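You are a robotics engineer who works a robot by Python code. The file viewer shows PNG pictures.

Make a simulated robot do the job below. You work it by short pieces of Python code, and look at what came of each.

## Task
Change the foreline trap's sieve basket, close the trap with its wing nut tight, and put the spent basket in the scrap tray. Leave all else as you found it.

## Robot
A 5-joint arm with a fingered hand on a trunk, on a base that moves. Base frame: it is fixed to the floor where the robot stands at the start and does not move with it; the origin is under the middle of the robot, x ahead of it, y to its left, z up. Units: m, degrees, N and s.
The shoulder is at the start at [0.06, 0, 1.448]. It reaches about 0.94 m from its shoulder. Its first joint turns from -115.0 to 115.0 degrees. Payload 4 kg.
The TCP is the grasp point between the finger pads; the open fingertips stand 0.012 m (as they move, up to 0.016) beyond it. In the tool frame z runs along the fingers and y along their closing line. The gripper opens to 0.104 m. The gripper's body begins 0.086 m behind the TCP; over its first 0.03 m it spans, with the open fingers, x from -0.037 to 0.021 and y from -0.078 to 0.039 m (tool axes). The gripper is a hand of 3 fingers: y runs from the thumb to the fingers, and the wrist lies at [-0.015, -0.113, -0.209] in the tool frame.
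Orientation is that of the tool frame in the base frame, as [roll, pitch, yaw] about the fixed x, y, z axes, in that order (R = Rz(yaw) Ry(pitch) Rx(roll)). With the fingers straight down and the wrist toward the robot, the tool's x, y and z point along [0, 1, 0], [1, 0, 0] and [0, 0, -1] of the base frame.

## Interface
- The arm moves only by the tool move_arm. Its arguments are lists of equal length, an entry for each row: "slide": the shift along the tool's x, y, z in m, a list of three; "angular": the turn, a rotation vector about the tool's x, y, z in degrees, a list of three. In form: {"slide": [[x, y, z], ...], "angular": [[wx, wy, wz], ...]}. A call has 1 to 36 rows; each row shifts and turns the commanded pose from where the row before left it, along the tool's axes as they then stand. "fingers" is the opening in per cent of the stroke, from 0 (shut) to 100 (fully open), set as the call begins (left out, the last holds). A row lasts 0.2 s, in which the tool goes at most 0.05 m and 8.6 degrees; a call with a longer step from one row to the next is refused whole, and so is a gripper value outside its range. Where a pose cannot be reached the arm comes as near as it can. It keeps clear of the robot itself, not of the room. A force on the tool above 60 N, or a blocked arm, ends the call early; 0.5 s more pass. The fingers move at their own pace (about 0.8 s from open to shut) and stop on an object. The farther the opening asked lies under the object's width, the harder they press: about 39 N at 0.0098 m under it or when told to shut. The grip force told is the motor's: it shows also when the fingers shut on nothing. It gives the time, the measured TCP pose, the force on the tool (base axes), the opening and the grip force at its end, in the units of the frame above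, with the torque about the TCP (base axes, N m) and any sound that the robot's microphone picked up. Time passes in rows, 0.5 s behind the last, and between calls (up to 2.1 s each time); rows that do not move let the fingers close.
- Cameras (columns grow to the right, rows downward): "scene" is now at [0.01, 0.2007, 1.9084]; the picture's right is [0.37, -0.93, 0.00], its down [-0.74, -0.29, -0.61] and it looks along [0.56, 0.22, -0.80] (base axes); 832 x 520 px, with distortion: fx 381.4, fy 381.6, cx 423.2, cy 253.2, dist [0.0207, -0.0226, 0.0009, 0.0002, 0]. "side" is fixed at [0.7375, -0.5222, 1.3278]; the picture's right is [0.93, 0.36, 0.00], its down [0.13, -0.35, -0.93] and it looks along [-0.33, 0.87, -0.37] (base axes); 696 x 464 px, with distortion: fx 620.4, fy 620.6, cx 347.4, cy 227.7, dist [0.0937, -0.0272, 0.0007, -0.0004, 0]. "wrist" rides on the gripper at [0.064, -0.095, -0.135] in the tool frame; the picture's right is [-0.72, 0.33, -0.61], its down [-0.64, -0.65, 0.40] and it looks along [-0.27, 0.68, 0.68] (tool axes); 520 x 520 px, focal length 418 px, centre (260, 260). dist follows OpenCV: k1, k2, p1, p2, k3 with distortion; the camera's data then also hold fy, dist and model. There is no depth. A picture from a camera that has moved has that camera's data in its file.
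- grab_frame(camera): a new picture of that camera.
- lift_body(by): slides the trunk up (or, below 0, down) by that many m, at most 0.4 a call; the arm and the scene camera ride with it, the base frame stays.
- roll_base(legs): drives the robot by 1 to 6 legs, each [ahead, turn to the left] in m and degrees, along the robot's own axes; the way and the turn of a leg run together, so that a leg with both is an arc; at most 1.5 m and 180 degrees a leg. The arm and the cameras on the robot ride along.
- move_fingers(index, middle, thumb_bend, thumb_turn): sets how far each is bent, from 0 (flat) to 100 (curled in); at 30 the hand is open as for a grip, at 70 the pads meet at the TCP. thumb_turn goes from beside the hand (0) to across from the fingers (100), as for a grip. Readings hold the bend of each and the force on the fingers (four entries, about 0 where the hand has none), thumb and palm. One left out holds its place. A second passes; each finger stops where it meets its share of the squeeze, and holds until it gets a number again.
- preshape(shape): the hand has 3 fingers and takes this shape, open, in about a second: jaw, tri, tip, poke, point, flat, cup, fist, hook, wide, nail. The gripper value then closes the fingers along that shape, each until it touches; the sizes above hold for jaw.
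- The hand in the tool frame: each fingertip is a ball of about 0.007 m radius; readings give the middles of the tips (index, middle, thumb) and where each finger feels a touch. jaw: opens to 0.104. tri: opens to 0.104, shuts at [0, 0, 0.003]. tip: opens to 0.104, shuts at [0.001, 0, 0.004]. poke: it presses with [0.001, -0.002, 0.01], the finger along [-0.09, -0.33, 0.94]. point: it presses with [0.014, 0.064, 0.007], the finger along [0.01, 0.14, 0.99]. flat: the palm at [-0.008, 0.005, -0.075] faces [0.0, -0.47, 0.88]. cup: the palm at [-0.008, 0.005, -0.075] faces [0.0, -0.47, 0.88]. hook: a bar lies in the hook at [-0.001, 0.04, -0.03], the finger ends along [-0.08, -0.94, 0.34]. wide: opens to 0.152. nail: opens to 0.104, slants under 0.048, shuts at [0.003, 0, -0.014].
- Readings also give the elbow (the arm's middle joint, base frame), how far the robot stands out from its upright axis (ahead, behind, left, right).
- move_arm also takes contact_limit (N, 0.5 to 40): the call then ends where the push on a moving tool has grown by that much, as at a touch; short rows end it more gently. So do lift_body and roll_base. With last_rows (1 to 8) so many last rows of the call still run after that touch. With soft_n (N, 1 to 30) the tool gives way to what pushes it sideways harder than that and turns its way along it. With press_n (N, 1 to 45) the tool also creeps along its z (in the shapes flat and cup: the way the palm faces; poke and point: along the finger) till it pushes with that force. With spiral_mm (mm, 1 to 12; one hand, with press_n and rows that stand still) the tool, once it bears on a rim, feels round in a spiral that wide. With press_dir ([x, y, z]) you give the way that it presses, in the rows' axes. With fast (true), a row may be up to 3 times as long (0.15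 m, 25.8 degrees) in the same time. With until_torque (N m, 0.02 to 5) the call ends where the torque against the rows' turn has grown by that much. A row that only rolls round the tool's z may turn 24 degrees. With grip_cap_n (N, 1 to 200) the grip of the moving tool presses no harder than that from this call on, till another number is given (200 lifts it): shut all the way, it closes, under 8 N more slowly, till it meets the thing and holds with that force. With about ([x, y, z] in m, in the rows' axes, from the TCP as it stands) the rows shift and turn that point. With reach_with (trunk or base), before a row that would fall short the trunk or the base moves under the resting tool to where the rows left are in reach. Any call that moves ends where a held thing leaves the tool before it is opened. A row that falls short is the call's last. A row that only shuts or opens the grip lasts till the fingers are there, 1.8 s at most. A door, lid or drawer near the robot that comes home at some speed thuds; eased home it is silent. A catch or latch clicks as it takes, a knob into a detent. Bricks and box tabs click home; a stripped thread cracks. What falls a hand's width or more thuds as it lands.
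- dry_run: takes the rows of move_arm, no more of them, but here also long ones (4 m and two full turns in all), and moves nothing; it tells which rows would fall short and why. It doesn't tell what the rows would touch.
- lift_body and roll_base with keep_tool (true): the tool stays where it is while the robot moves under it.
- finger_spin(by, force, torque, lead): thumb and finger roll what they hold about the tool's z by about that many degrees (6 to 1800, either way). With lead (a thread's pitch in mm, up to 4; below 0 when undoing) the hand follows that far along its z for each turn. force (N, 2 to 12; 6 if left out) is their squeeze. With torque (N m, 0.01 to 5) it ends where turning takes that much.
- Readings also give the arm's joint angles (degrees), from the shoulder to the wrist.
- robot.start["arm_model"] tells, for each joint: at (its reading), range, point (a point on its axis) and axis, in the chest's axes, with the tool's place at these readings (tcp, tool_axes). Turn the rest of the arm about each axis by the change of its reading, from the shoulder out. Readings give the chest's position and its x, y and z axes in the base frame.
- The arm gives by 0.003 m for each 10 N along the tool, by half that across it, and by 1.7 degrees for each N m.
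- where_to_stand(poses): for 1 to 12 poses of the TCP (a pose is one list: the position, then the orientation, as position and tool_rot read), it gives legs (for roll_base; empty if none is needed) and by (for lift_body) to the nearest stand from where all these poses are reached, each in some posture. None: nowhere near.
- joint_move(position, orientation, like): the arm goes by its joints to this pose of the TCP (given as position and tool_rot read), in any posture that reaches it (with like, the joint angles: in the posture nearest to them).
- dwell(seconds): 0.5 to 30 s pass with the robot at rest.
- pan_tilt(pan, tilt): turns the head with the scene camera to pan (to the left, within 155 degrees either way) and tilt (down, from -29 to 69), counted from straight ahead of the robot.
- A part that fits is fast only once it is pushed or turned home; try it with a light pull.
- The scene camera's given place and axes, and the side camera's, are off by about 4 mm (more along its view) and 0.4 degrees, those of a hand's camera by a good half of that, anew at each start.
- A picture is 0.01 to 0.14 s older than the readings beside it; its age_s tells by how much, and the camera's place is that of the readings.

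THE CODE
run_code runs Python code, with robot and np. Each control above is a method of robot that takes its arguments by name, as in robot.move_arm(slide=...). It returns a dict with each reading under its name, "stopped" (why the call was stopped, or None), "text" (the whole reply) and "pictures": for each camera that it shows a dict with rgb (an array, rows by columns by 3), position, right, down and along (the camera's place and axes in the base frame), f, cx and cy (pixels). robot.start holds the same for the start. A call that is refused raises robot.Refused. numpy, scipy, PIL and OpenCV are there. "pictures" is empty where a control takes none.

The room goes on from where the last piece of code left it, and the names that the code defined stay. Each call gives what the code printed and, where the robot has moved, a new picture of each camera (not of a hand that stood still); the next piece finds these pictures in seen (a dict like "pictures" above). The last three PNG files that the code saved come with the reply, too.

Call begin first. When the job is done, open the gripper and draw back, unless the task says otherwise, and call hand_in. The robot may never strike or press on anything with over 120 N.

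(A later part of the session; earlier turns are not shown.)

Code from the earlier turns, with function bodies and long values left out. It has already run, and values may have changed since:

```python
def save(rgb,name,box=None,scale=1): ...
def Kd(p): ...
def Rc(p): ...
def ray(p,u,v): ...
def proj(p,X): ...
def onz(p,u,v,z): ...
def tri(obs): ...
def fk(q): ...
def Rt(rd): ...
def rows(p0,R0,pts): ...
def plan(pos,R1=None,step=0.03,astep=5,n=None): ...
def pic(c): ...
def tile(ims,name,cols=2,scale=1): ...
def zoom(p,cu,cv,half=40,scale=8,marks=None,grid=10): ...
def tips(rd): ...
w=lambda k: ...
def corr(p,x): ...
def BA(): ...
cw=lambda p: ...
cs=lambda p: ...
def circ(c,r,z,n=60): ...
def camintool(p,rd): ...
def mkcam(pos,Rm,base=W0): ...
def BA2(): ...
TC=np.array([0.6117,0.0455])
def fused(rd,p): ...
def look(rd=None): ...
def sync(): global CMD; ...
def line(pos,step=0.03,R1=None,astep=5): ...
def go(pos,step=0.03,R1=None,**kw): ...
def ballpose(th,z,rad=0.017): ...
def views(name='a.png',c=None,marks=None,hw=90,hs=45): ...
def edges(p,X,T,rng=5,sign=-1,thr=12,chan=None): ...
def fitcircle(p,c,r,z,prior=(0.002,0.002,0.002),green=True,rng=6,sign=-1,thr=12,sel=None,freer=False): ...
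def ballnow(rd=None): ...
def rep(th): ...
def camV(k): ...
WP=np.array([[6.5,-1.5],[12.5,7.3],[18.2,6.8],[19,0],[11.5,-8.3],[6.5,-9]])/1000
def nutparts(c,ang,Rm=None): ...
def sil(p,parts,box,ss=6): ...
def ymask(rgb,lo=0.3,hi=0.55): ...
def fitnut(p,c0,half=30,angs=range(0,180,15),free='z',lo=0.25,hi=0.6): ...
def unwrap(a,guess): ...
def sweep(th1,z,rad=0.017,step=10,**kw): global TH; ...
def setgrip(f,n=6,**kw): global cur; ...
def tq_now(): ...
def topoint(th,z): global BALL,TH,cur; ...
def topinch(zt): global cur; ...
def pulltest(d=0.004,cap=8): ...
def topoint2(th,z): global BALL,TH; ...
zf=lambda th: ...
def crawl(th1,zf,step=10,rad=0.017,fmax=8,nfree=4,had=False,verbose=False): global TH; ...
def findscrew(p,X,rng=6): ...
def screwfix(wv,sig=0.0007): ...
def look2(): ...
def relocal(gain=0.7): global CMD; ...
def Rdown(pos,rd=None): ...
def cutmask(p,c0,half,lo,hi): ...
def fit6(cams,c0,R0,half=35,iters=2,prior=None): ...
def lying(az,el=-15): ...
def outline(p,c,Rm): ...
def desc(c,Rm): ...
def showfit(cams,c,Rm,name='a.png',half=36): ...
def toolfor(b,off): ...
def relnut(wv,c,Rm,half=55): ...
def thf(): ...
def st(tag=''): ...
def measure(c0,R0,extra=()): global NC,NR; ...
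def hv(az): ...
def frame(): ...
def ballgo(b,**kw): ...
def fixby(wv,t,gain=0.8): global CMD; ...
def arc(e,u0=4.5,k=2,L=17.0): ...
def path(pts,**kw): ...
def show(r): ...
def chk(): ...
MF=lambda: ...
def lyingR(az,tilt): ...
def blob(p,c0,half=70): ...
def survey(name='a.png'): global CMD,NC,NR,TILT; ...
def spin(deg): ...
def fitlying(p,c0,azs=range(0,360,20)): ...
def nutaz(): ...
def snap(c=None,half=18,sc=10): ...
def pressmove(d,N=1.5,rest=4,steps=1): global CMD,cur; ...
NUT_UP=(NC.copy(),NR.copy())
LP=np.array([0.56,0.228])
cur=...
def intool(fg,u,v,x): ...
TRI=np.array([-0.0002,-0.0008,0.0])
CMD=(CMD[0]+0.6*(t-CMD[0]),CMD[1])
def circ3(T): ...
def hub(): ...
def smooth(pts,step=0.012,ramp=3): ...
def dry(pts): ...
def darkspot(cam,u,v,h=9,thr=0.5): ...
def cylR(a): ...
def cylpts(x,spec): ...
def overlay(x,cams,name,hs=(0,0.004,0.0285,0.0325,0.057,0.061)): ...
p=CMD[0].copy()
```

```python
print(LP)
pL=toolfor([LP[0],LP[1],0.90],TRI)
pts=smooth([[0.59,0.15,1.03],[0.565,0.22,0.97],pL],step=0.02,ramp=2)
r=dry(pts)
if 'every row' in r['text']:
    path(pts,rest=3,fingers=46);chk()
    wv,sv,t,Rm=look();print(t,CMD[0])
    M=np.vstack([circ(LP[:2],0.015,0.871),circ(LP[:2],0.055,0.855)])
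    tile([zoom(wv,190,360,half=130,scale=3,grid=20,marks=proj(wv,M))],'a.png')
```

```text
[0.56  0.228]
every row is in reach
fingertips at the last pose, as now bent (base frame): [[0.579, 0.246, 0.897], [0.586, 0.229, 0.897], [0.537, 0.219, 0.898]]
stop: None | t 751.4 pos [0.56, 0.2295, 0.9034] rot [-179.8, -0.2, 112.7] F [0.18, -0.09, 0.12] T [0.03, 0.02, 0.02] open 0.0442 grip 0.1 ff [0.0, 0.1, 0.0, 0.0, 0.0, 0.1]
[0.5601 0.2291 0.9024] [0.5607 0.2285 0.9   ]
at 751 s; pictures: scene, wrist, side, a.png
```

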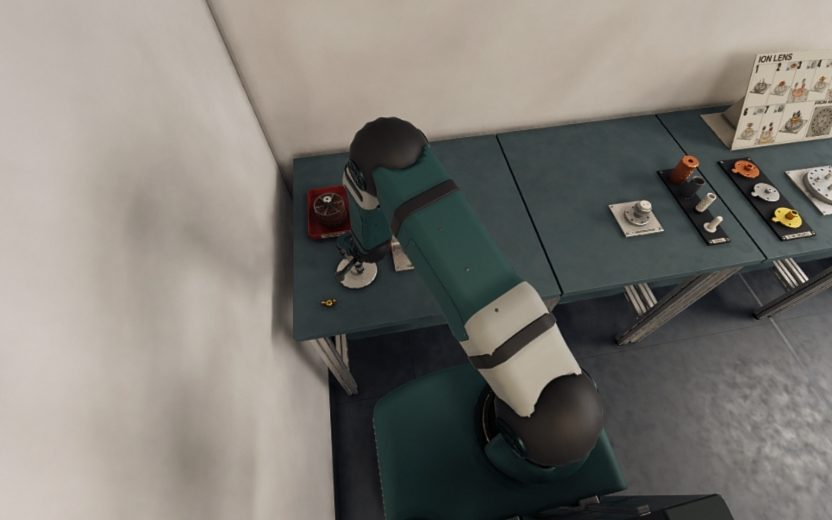

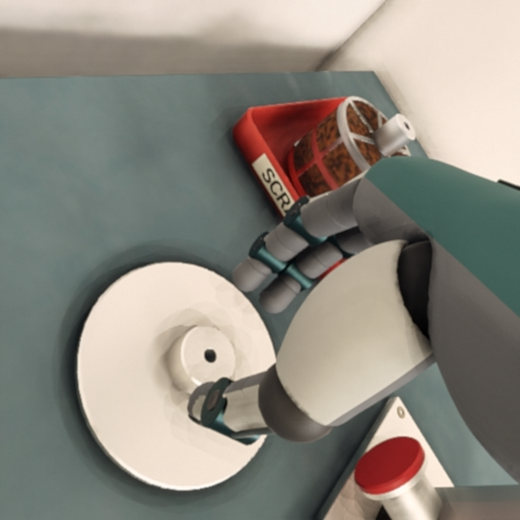

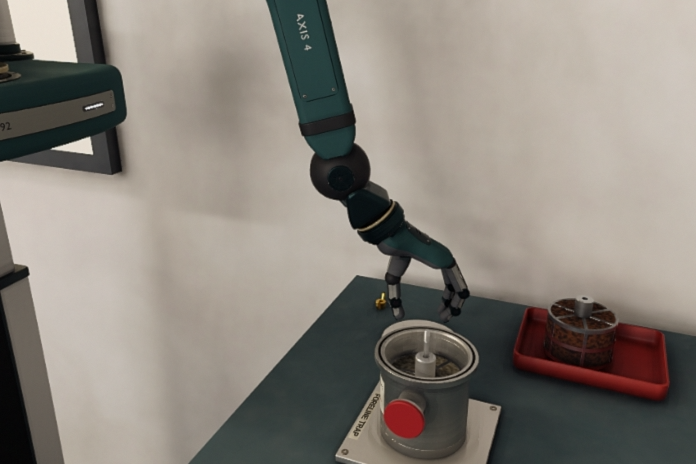

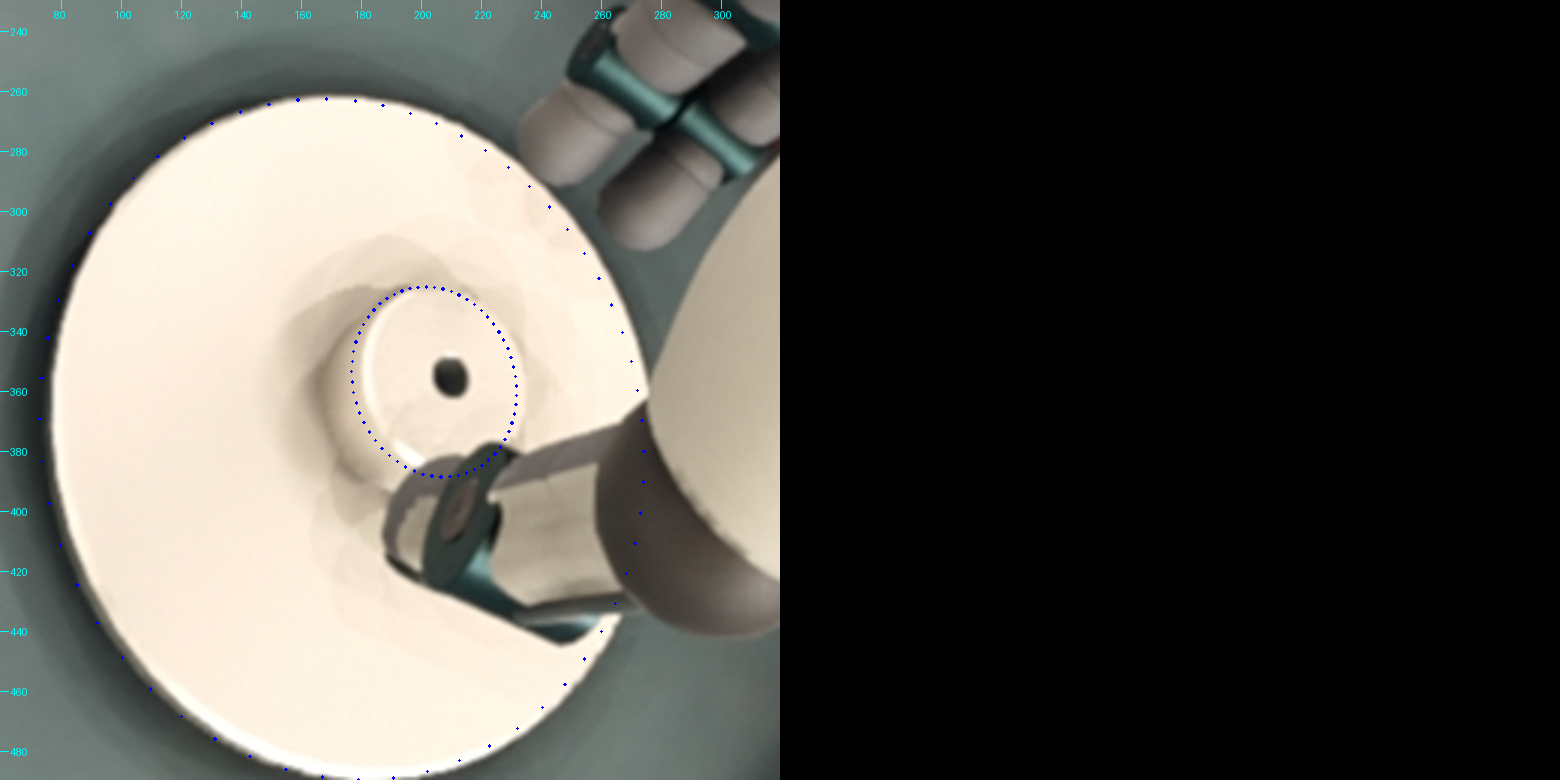

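```python
a=darkspot(wv,209,355,9);print(a,onz(wv,*a,0.871),onz(wv,*a,0.873))
print(fitcircle(wv,LP,0.055,0.855))
CMD=(CMD[0]+0.6*(t-CMD[0]),CMD[1])
h=onz(wv,*a,0.8715)
pL=toolfor([h[0],h[1],0.878],TRI)
go(pL,step=0.006,rest=3,contact_limit=3);chk()
wv,sv,t,Rm=look();print(t,CMD[0]);a=darkspot(wv,*proj(wv,h)[0],9);print(a,onz(wv,*a,0.871))
tile([zoom(wv,220,345,half=120,scale=3,grid=20,marks=proj(wv,np.vstack([circ(h[:2],0.015,0.871),circ(h[:2],0.055,0.855)])))],'a.png')
```

```text
[209.8673 355.4513] [0.5622 0.2269 0.871 ] [0.5609 0.2271 0.873 ]
(array([ 0.0011, -0.0008,  0.0017,  0.    ]), 8, np.float64(0.17233295228421827), array([[245.0931, 464.856 ],
       [256.6702, 451.3125],
       [258.4958, 448.2731],
       [260.8559, 445.5972],
       [262.5654, 442.5018],
       [264.064 , 439.3059],
       [265.926 , 436.3143],
       [265.7292, 327.6466]]))
stop: None | t 753.1 pos [0.5617, 0.2276, 0.8775] rot [-179.9, 0.0, 112.7] F [-0.1, -0.09, 0.01] T [0.0, -0.01, 0.03] open 0.0442 grip 0.1 ff [0.1, 0.0, 0.0, 0.1, 0.0, 0.1]
[0.5626 0.2277 0.8781] [0.5625 0.2274 0.878 ]
[233.7594 340.594 ] [0.5626 0.2273 0.871 ]
at 753 s; pictures: scene, wrist, side, a.png
```

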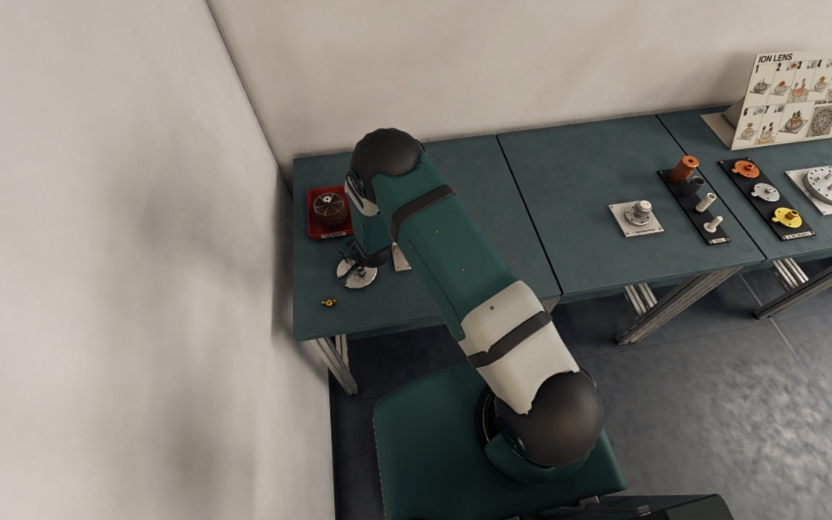

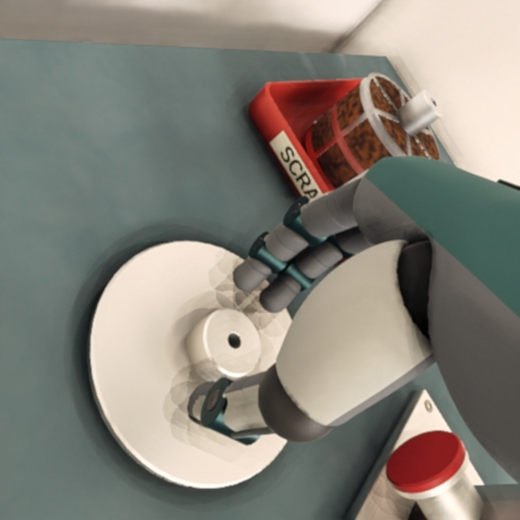

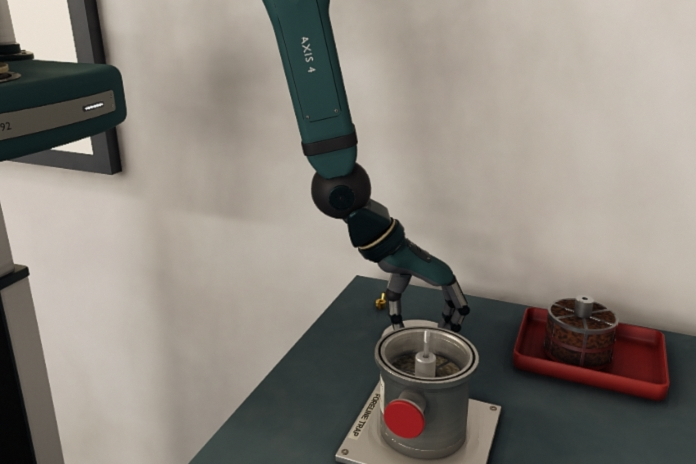

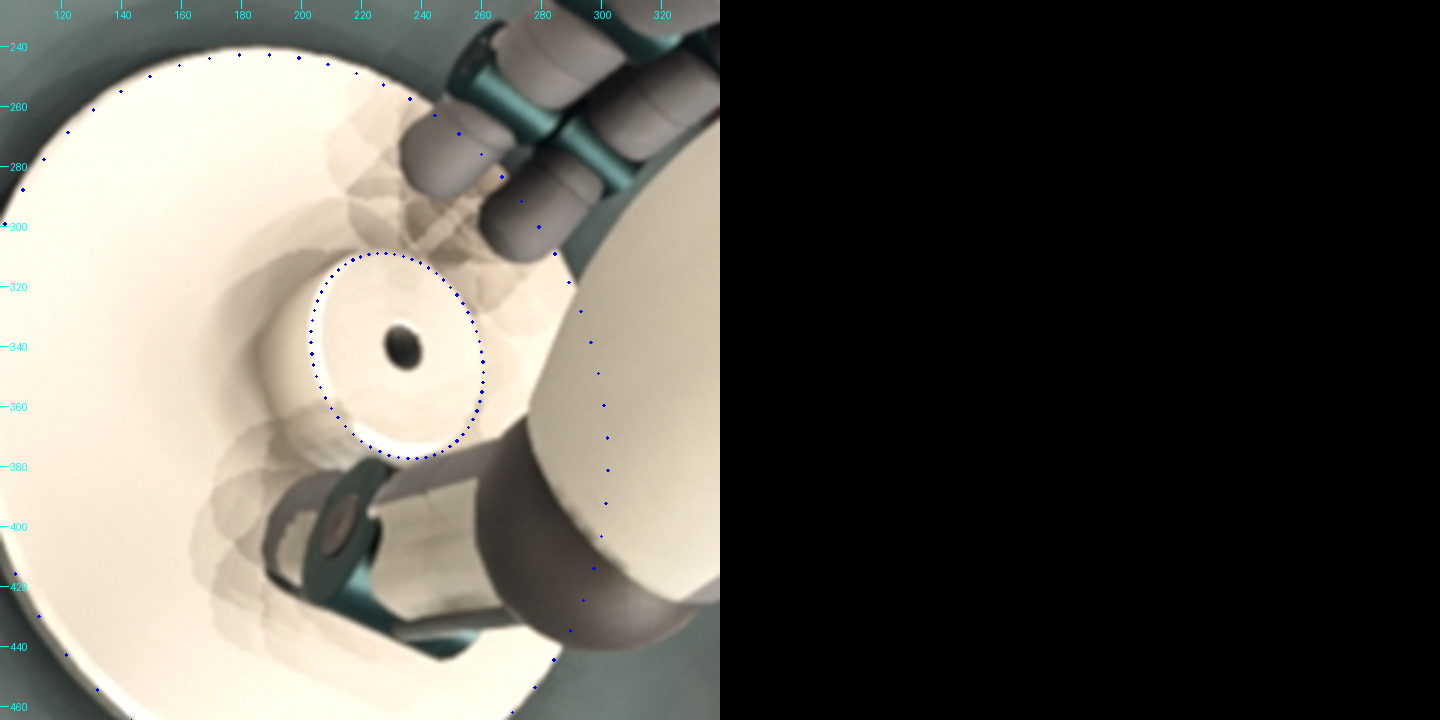

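```python
pL=toolfor([0.5619,0.2272,0.8702],TRI)
go(pL,step=0.003,rest=3,contact_limit=2.5);chk()
setgrip(32,n=4)
setgrip(0,n=10,grip_cap_n=20);print(hub())
pG=CMD[0].copy();w_ref=pic('wrist')
go(pG+[0,0,0.008],step=0.003,rest=4);chk();print(hub())
w1=pic('wrist')
tile([zoom(w_ref,230,340,half=120,scale=3,grid=20),zoom(w1,230,340,half=120,scale=3,grid=20)],'a.png')
```

```text
stop: None | t 754.5 pos [0.5627, 0.2275, 0.8701] rot [-179.8, 0.0, 112.8] F [-0.13, -0.08, 0.09] T [0.03, -0.01, 0.02] open 0.0442 grip 0.1 ff [0.2, 0.0, 0.1, 0.0, 0.0, 0.1]
stop: None | t 755.7 pos [0.5627, 0.2275, 0.8701] rot [-179.8, 0.0, 112.8] F [-0.06, -0.06, 0.11] T [0.0, -0.04, -0.03] open 0.0344 grip 0.0 ff [0.0, 0.0, 0.0, 0.0, 0.0, 0.0]
   tips [[0.0097, 0.0237, 0.0038], [-0.0096, 0.0245, 0.0043], [0.0006, -0.0248, 0.0025]] [57.0, 57.0, 57.0, 100.0]
stop: None | t 758.5 pos [0.5623, 0.2274, 0.8702] rot [-180.0, 0.0, 112.8] F [-0.08, 0.08, 0.04] T [-0.01, -0.02, -0.03] open 0.0232 grip 14.1 ff [5.6, 6.3, 0.0, 0.1, 12.1, 0.0]
    ['touch: [[0.0063, 0.0139, 0.0038], [-0.008, 0.0146, 0.0039], [0.0019, -0.0145, 0.0028]]']
   tips [[0.0087, 0.0184, 0.0041], [-0.0089, 0.018, 0.0038], [0.0009, -0.0192, 0.0031]] [61.0, 62.0, 61.0, 100.0]
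(array([0.0003, 0.0005]), np.float64(0.0197))
stop: None | t 760.0 pos [0.5621, 0.2281, 0.8781] rot [-179.8, 0.0, 112.8] F [0.08, 0.29, -1.99] T [-0.01, -0.01, 0.02] open 0.0223 grip 20.4 ff [9.0, 9.4, 0.0, 0.0, 16.7, 0.0]
    ['touch: [[0.0061, 0.0141, 0.0049], [-0.0052, 0.0142, 0.0034], [-0.0006, -0.0149, 0.0029]]']
(array([0.    , 0.0004]), np.float64(0.02))
at 760 s; pictures: scene, wrist, side, a.png
```

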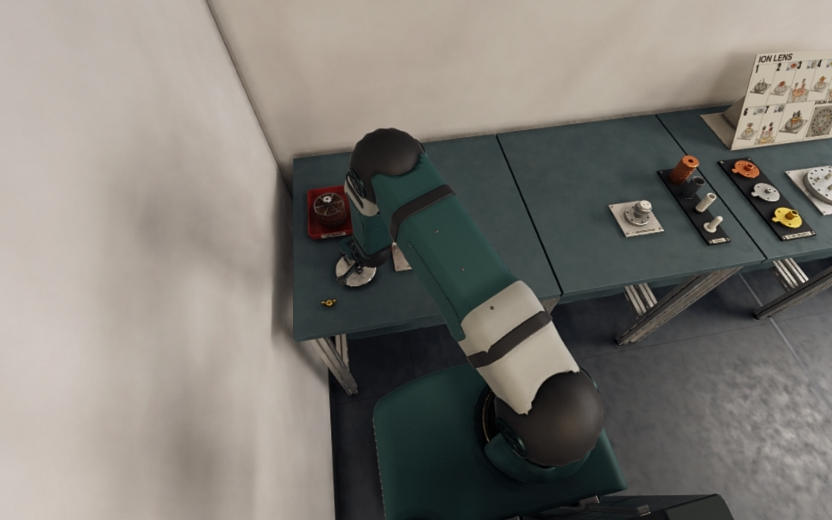

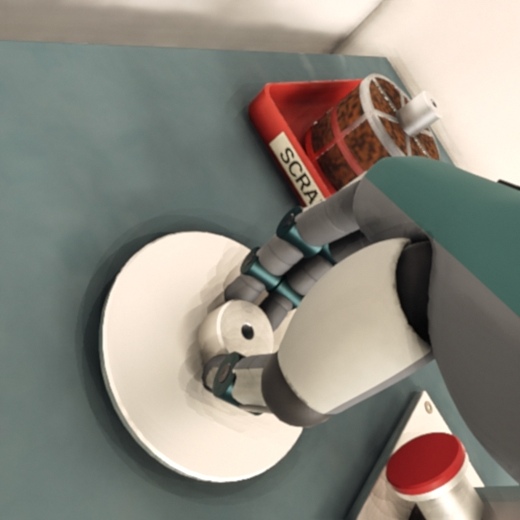

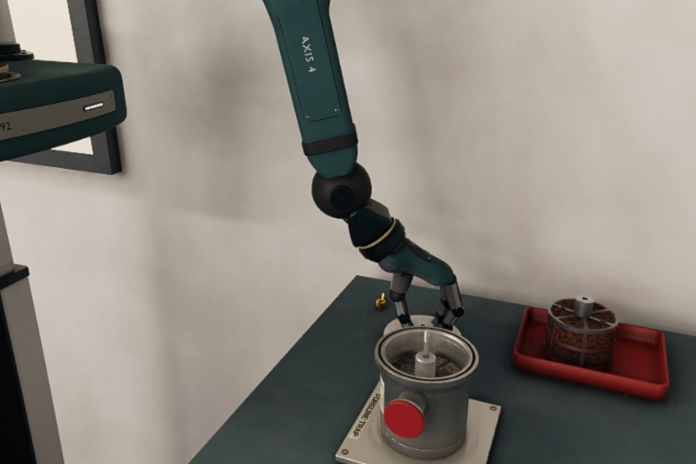

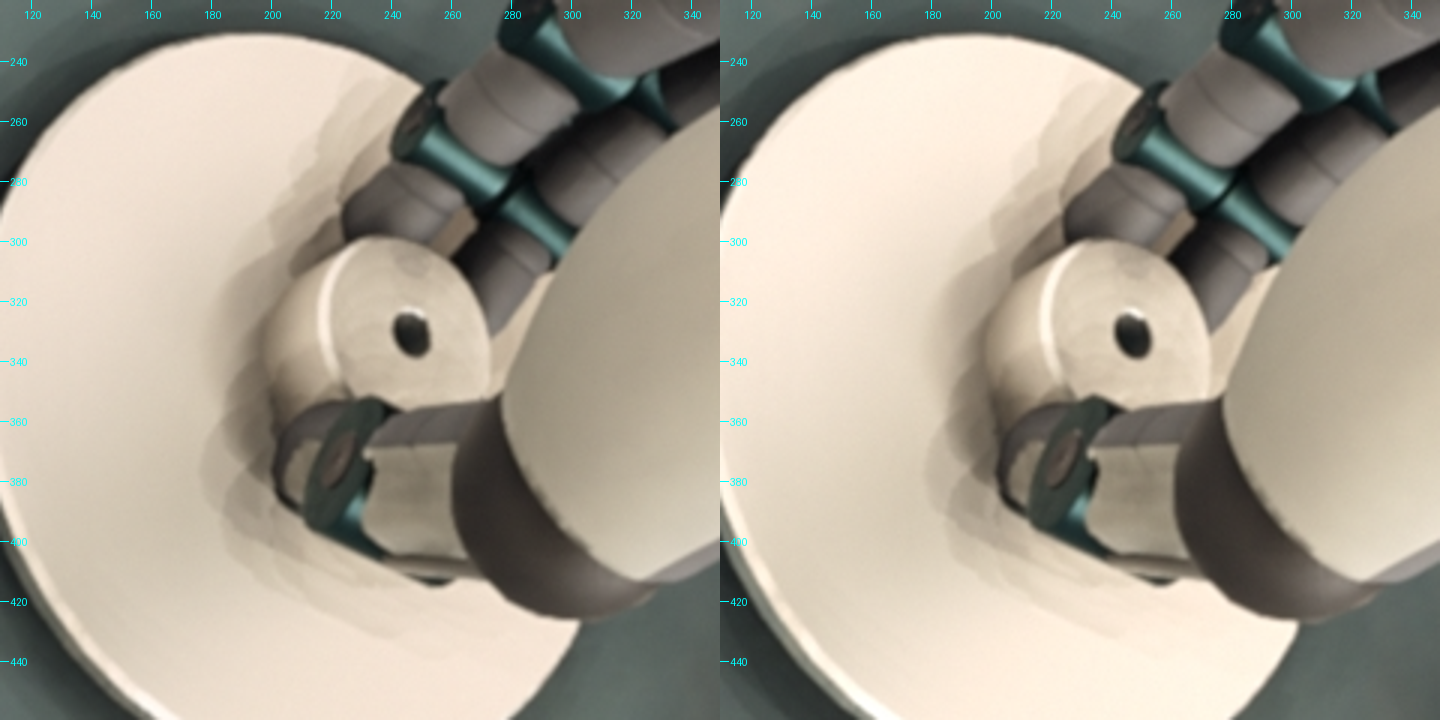

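```python
pts=smooth([[0.563,0.226,0.93],[0.575,0.21,1.01],[0.59,0.16,1.022],[0.6112,0.0462,1.018]],step=0.012)
print(len(pts));r=dry(pts)
if 'every row' in r['text']:
    path(pts,rest=3);chk();print(hub())
    wv,sv,t,Rm,n,res=look2();print(t,CMD[0],n,res)
    hw_=darkspot(wv,247,331,9);u=proj(sv,t)[0];print(u)
    tile([zoom(wv,220,350,half=120,scale=3,grid=20),zoom(sv,428,320,half=60,scale=6,grid=20)],'a.png')
```

```text
29
every row is in reach
fingertips at the last pose, as now bent (base frame): [[0.629, 0.055, 1.013], [0.63, 0.038, 1.013], [0.592, 0.044, 1.014]]
stop: None | t 766.5 pos [0.6121, 0.0466, 1.0177] rot [180.0, 0.0, 93.2] F [-0.54, -0.46, -2.18] T [0.01, -0.01, -0.02] open 0.0219 grip 19.8 ff [9.3, 9.4, 0.0, 0.0, 16.8, 0.0]
    ['touch: [[0.0056, 0.0138, 0.0043], [-0.0053, 0.0139, 0.0043], [0.0012, -0.0144, 0.0035]]']
(array([0.0017, 0.0003]), np.float64(0.0194))
[0.6121 0.0463 1.0169] [0.6112 0.0462 1.018 ] 1 [-0.2  0.2]
[428.8295 301.9923]
at 767 s; pictures: scene, wrist, side, a.png
```

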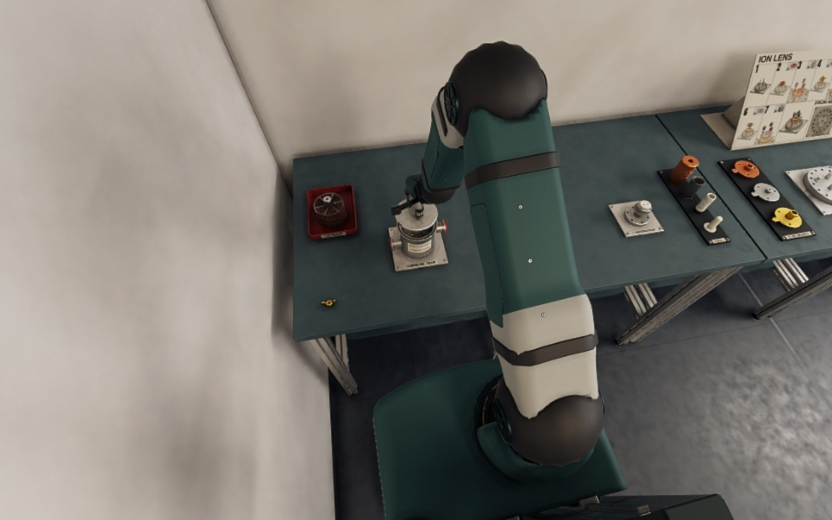

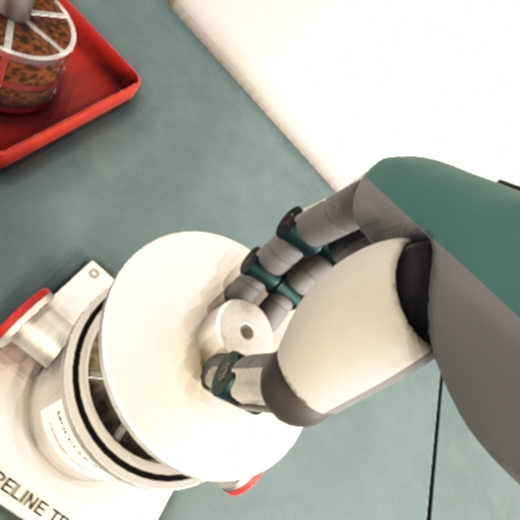

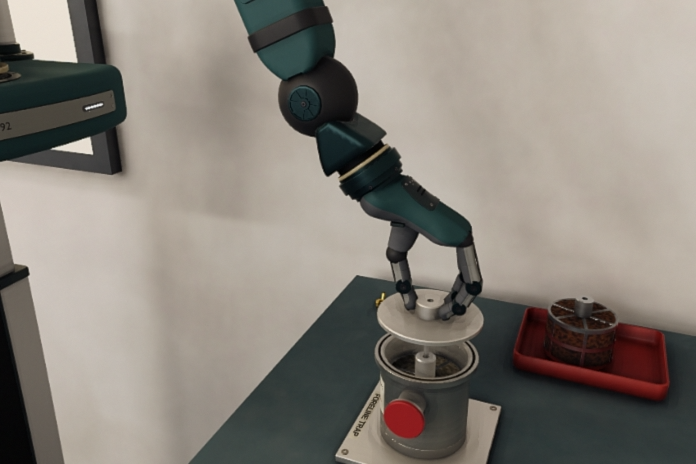

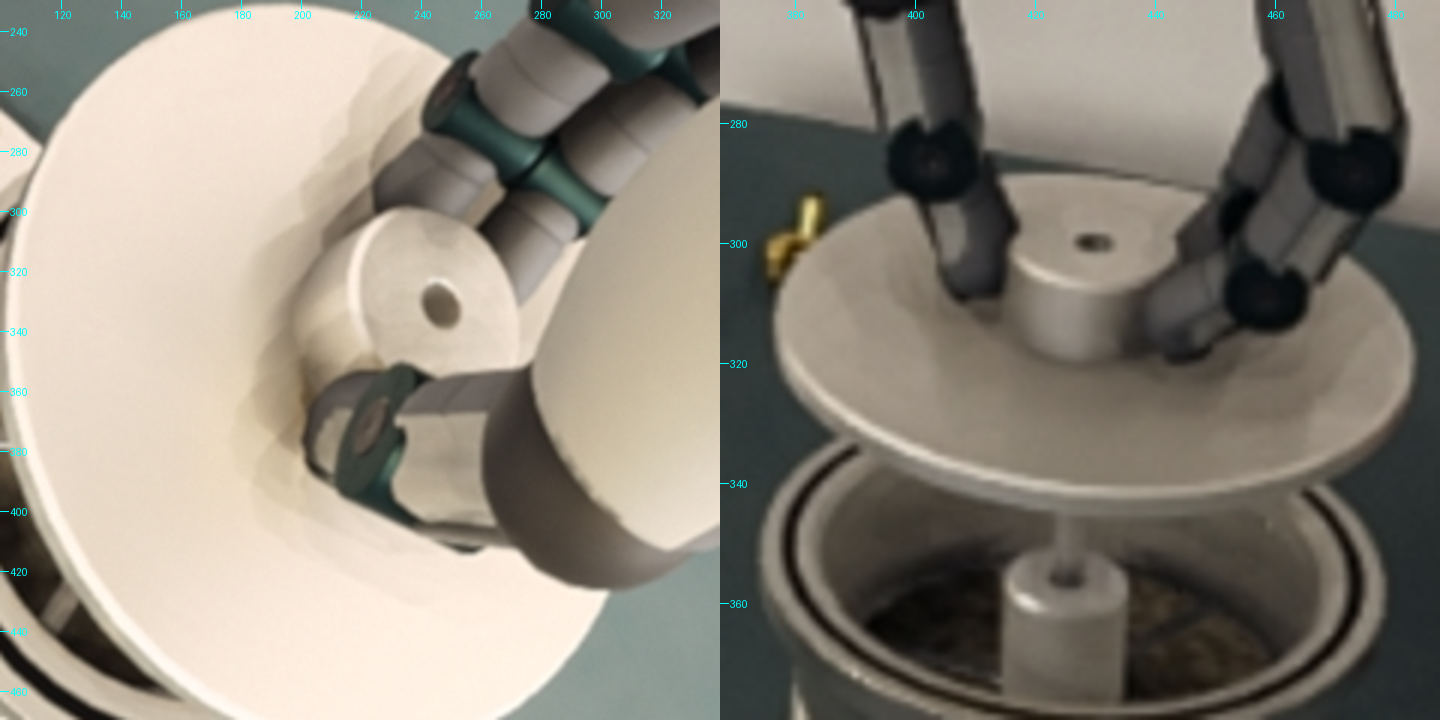

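```python
hw_=darkspot(wv,246,331,9);hs_=darkspot(sv,430,300,4);top,e=tri([(wv,*hw_),(sv,*hs_)]);print(hw_,hs_,top,e)
d=np.array([TC[0]-0.0002,TC[1]])-top[:2];print(d)
assert np.abs(d).max()<0.003
p=CMD[0].copy();zb=p[2]-(top[2]-0.022-0.984)   # CMD z where the lid's underside is at the rod tip
print('expected touch at',zb)
go([p[0]+d[0],p[1]+d[1],zb+0.003],step=0.004,rest=3,contact_limit=2);chk()
for i in range(7):
    p=CMD[0].copy();go(p+[0,0,-0.0015],rest=3,quiet=True)
    print(CMD[0],cur['position'],MF(),cur['ft_torque'],cur['opening'])
    if MF()[2]>-0.8: break
```

```text
[246.391  331.7594] [429.6667 300.0667] [0.6129 0.0466 1.0192] [0.0001, 0.0001]
[-0.0014 -0.0011]
expected touch at 1.00479674153302
stop: None | t 767.9 pos [0.6112, 0.0444, 1.0069] rot [180.0, 0.1, 93.2] F [-0.23, -0.26, -2.11] T [0.01, -0.02, -0.02] open 0.0219 grip 20.2 ff [9.3, 9.3, 0.1, 0.0, 16.8, 0.1]
    ['touch: [[0.0057, 0.0145, 0.0039], [-0.007, 0.0135, 0.0047], [0.0013, -0.0137, 0.0028]]']
[0.6098 0.0451 1.0063] [0.6107, 0.0458, 1.0065] [-0.12 -0.02 -2.39] [0.0, 0.01, 0.01] 0.0219
[0.6098 0.0451 1.0048] [0.6111, 0.045, 1.0042] [-0.38 -0.27 -1.88] [0.0, -0.01, 0.0] 0.0219
[0.6098 0.0451 1.0033] [0.6111, 0.0441, 1.0029] [ 0.41  0.31 -1.75] [0.01, -0.01, -0.02] 0.0219
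[0.6098 0.0451 1.0018] [0.6105, 0.0454, 1.0019] [-0.04  0.09 -1.65] [0.02, -0.01, 0.02] 0.0219
[0.6098 0.0451 1.0003] [0.6107, 0.0455, 1.0003] [ 0.27 -0.18 -1.9 ] [-0.01, -0.01, -0.01] 0.0219
[0.6098 0.0451 0.9988] [0.6107, 0.0455, 0.9977] [ 0.28 -0.2  -2.3 ] [0.02, -0.02, 0.01] 0.0219
[0.6098 0.0451 0.9973] [0.6104, 0.046, 0.996] [-0.04  0.03 -2.03] [0.04, -0.05, 0.04] 0.0222
at 774 s; pictures: scene, wrist, side
```

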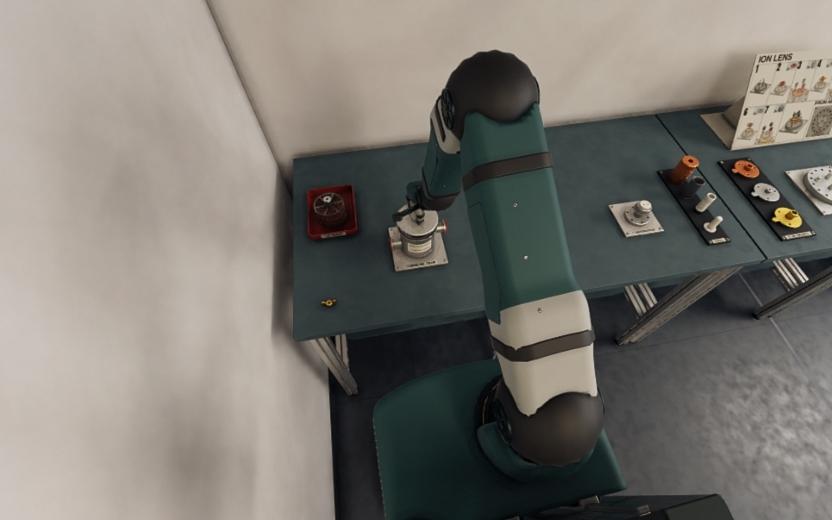

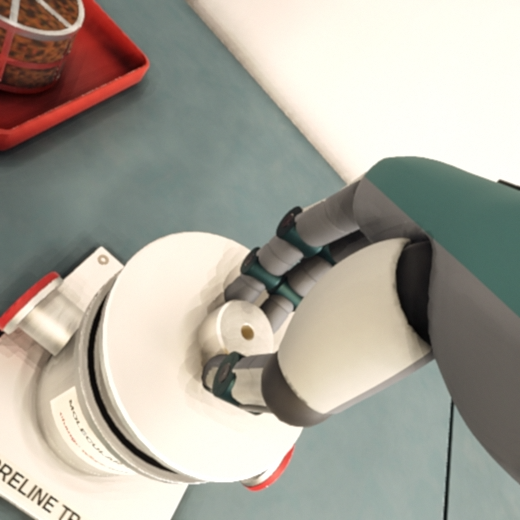

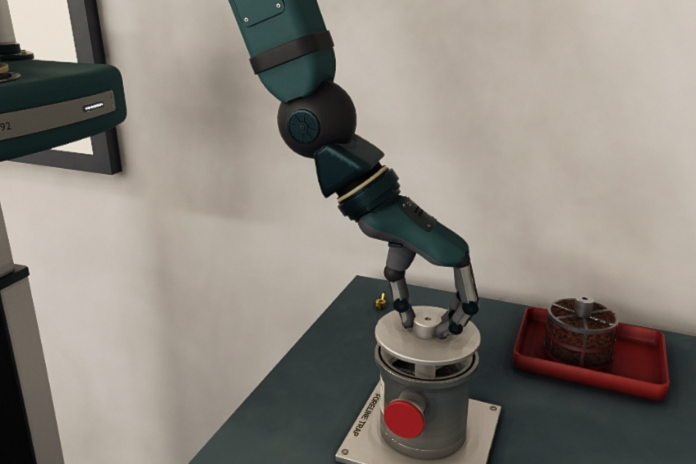

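```python
p=CMD[0].copy();go([p[0],p[1],0.981],step=0.003,rest=3,contact_limit=3);chk()
for i in range(8):
    p=CMD[0].copy();go(p+[0,0,-0.0012],rest=3,quiet=True)
    print(CMD[0],cur['position'],MF(),cur['ft_torque'],cur['opening'])
    if MF()[2]>1.0: break
wv,sv,t,Rm=views('a.png',c=np.array([*TC,0.97]),marks=np.vstack([circ(TC,0.015,0.977),circ(TC,0.055,0.9613)]),hw=120,hs=60)
```

```text
stop: None | t 776.4 pos [0.6107, 0.0436, 0.9811] rot [180.0, 0.1, 93.2] F [0.14, -0.29, -1.61] T [-0.02, -0.04, -0.01] open 0.0222 grip 20.0 ff [8.5, 9.9, 0.0, 0.1, 17.4, 0.1]
    ['touch: [[0.0058, 0.014, 0.0038], [-0.0072, 0.0132, 0.004], [-0.0003, -0.0138, 0.0031]]']
[0.6098 0.0451 0.9798] [0.6112, 0.0443, 0.9792] [-0.33 -0.13 -2.14] [0.03, 0.0, -0.01] 0.0222
[0.6098 0.0451 0.9786] [0.609, 0.0445, 0.9765] [-0.07 -0.23 -2.01] [0.02, 0.03, 0.0] 0.0222
[0.6098 0.0451 0.9774] [0.6088, 0.044, 0.9774] [ 0.17  0.03 -2.15] [0.0, -0.02, -0.02] 0.0222
[0.6098 0.0451 0.9762] [0.611, 0.0447, 0.9749] [ 0.26 -0.09 -1.84] [0.03, -0.01, -0.02] 0.0221
[0.6098 0.0451 0.975 ] [0.6111, 0.0447, 0.9745] [-0.08 -0.12 -0.42] [0.0, -0.04, -0.02] 0.0221
[0.6098 0.0451 0.9738] [0.6101, 0.0449, 0.975] [-0.39 -0.05  1.99] [0.01, -0.02, -0.02] 0.0222
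at 782 s; pictures: scene, wrist, side, a.png
```

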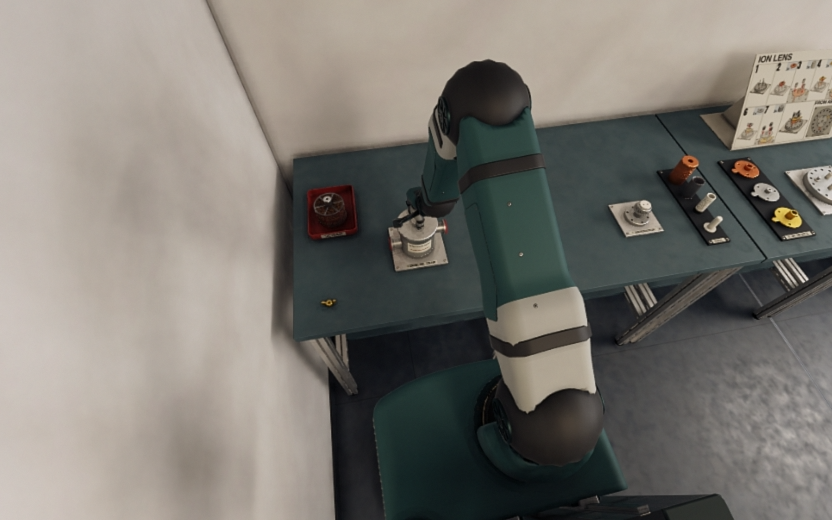

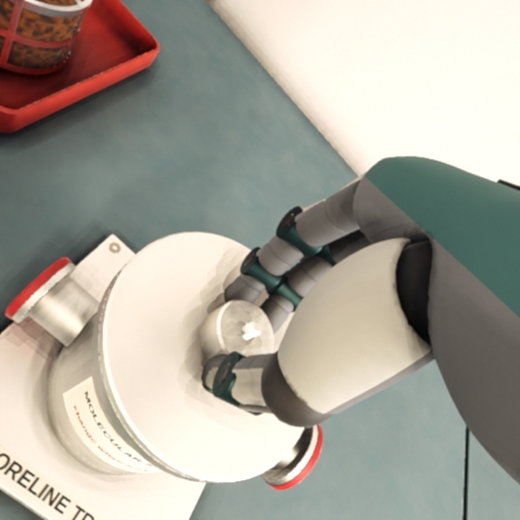

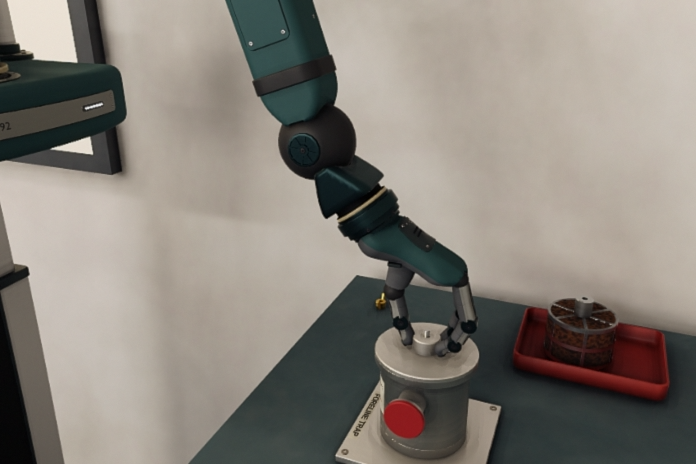

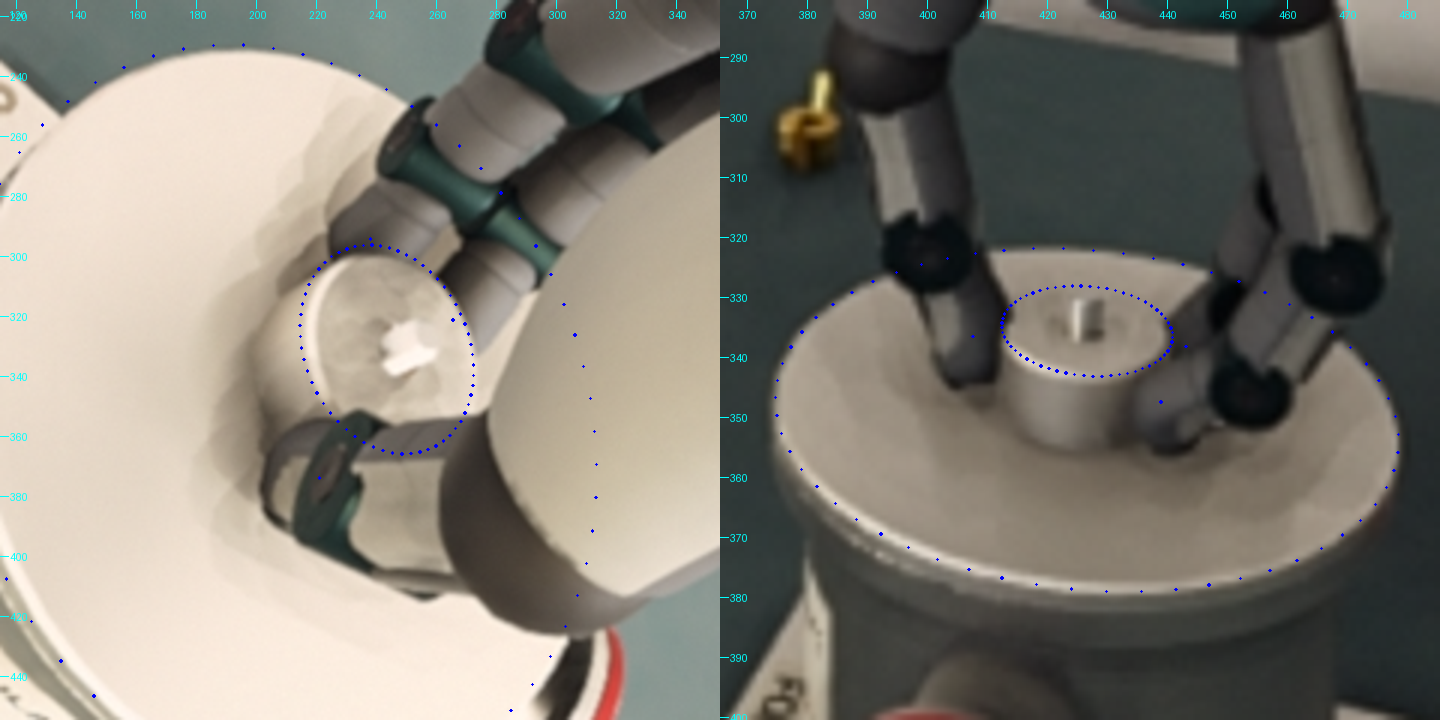

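```python
p=CMD[0].copy();go(p+[0,0,0.001],rest=2)
setgrip(42,n=6)
p=CMD[0].copy();go(p+[0,0,0.04],step=0.008,rest=2,contact_limit=3);chk()
S_lidon=pic('side')
print(NUT_UP)
pN=toolfor([0.4753,0.309,0.90],TRI)
pts=smooth([[0.58,0.17,1.02],[0.51,0.28,0.96],pN],step=0.02,ramp=2)
r=dry(pts)
if 'every row' in r['text']:
    path(pts,rest=3,fingers=30);chk()
    wv,sv,t,Rm=look();print(t,CMD[0])
    views('a.png',c=np.array([0.4753,0.309,0.86]),hw=90,hs=30);
```

```text
stop: None | t 782.5 pos [0.6101, 0.0449, 0.9752] rot [180.0, 0.2, 93.2] F [0.01, -0.1, 1.18] T [0.02, 0.02, 0.02] open 0.0222 grip 20.3 ff [8.8, 10.4, 0.0, 0.0, 18.0, 0.0]
    ['touch: [[0.0059, 0.0148, 0.0022], [-0.0078, 0.0141, 0.0048], [-0.0003, -0.0144, 0.0025]]']
stop: None | t 785.0 pos [0.6099, 0.0454, 0.9752] rot [179.9, 0.2, 93.2] F [-0.26, 0.11, 1.92] T [0.0, -0.05, 0.03] open 0.0453 grip 0.1 ff [1.5, 0.0, 0.0, 0.0, 1.4, 0.0]
    ['touch: [[0.013, 0.0319, 0.0118], -, [0.0043, -0.0356, 0.0117]]']
   tips [[0.0091, 0.0312, 0.0041], [-0.0093, 0.029, 0.0042], [-0.0006, -0.0316, 0.0029]] [51.0, 53.0, 53.0, 100.0]
stop: None | t 787.2 pos [0.61, 0.0445, 1.0143] rot [180.0, 0.2, 93.2] F [-0.01, -0.02, 0.02] T [0.0, 0.01, -0.01] open 0.0429 grip 0.0 ff [0.0, 0.0, 0.0, 0.0, 0.1, 0.1]
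(array([0.4753, 0.309 , 0.8614]), array([[ 0.0198, -0.9984,  0.0536],
       [ 0.9993,  0.0215,  0.0306],
       [-0.0317,  0.0529,  0.9981]]))
every row is in reach
fingertips at the last pose, as now bent (base frame): [[0.494, 0.333, 0.896], [0.505, 0.319, 0.896], [0.452, 0.293, 0.897]]
stop: None | t 791.9 pos [0.4752, 0.3108, 0.8984] rot [-179.9, -0.2, 124.7] F [0.04, -0.29, -0.17] T [-0.05, 0.0, -0.01] open 0.0324 grip 0.1 ff [0.0, 0.1, 0.0, 0.0, 0.1, 0.1]
[0.4757 0.3108 0.8992] [0.4758 0.3096 0.9   ]
at 792 s; pictures: scene, wrist, side, a.png
```

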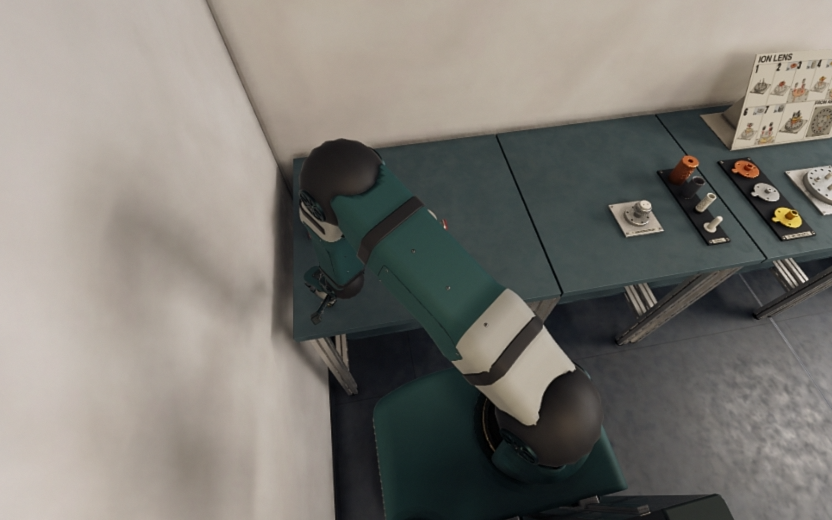

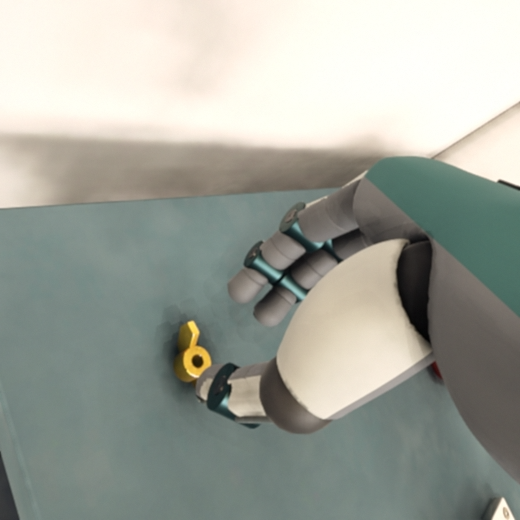

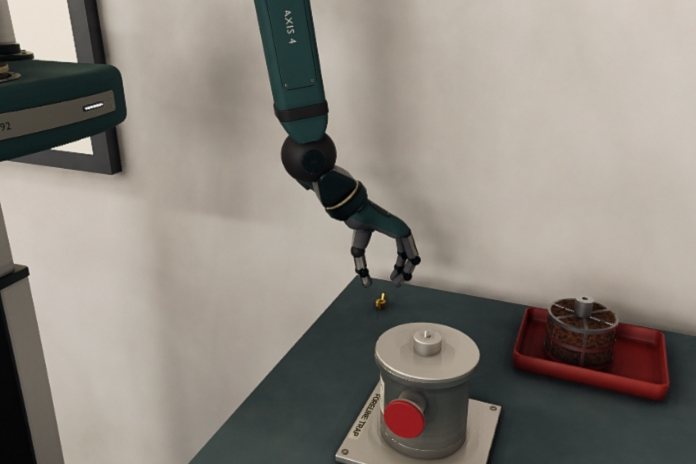

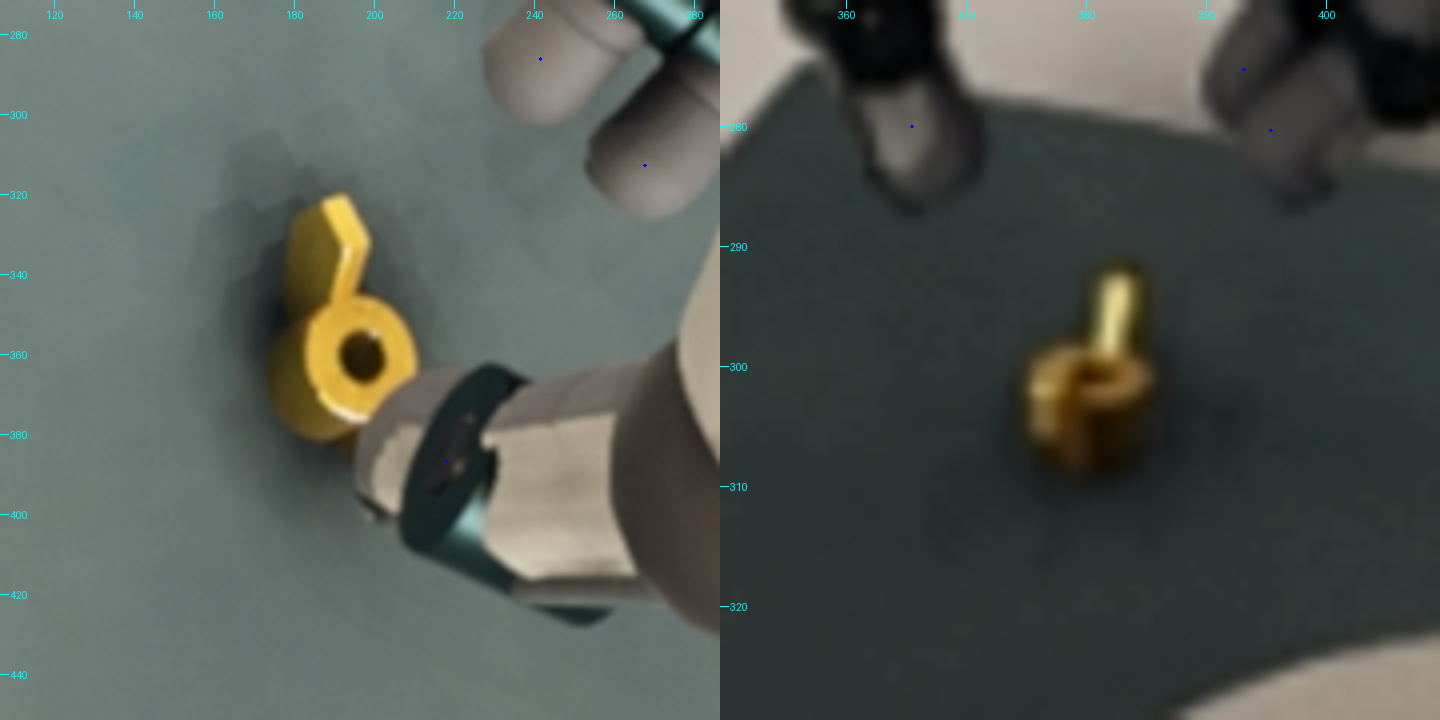

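```python
print(WP)
wv,sv,t,Rm=look()
a=darkspot(wv,197,360,7);print(a,onz(wv,*a,0.8597),tri([(wv,*a),(sv,380.7,300.7)]))
NC=onz(wv,*a,0.8597)
CMD=(CMD[0]+0.6*(t-CMD[0]),CMD[1])
NG=np.array([0,0.001,0])
setgrip(34,n=3)
pN=toolfor([NC[0],NC[1],0.872],NG)
go(pN,step=0.006,rest=3,contact_limit=2.5);chk()
wv,sv,t,Rm=views('a.png',c=NC,hw=90,hs=30);print(t,CMD[0])
a=darkspot(wv,*proj(wv,NC)[0],7);NC2=onz(wv,*a,0.8597);print(NC2,(NC2-t)@Rm)
```

```text
[[ 0.0065 -0.0015]
 [ 0.0125  0.0073]
 [ 0.0182  0.0068]
 [ 0.019   0.    ]
 [ 0.0115 -0.0083]
 [ 0.0065 -0.009 ]]
[197.0811 360.9459] [0.4759 0.3092 0.8597] (array([0.4766, 0.3094, 0.8589]), [0.0002, 0.0002])
stop: None | t 792.7 pos [0.4753, 0.3107, 0.8985] rot [-179.9, -0.2, 124.7] F [0.39, 0.02, 0.28] T [-0.03, 0.02, -0.01] open 0.0353 grip 0.1 ff [0.0, 0.1, 0.0, 0.0, 0.0, 0.1]
   tips [[0.0097, 0.0247, 0.0041], [-0.0091, 0.0233, 0.0043], [0.0004, -0.0251, 0.0034]] [56.0, 57.0, 56.0, 100.0]
stop: None | t 794.6 pos [0.4758, 0.3081, 0.8725] rot [-179.9, -0.2, 124.6] F [0.27, 0.21, 0.0] T [0.0, 0.02, -0.02] open 0.0357 grip 0.0 ff [0.0, 0.0, 0.1, 0.1, 0.1, 0.0]
[0.4755 0.308  0.8724] [0.4751 0.3087 0.872 ]
[0.4766 0.3088 0.8597] [0.0001 0.0013 0.0127]
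at 795 s; pictures: scene, wrist, side, a.png
```

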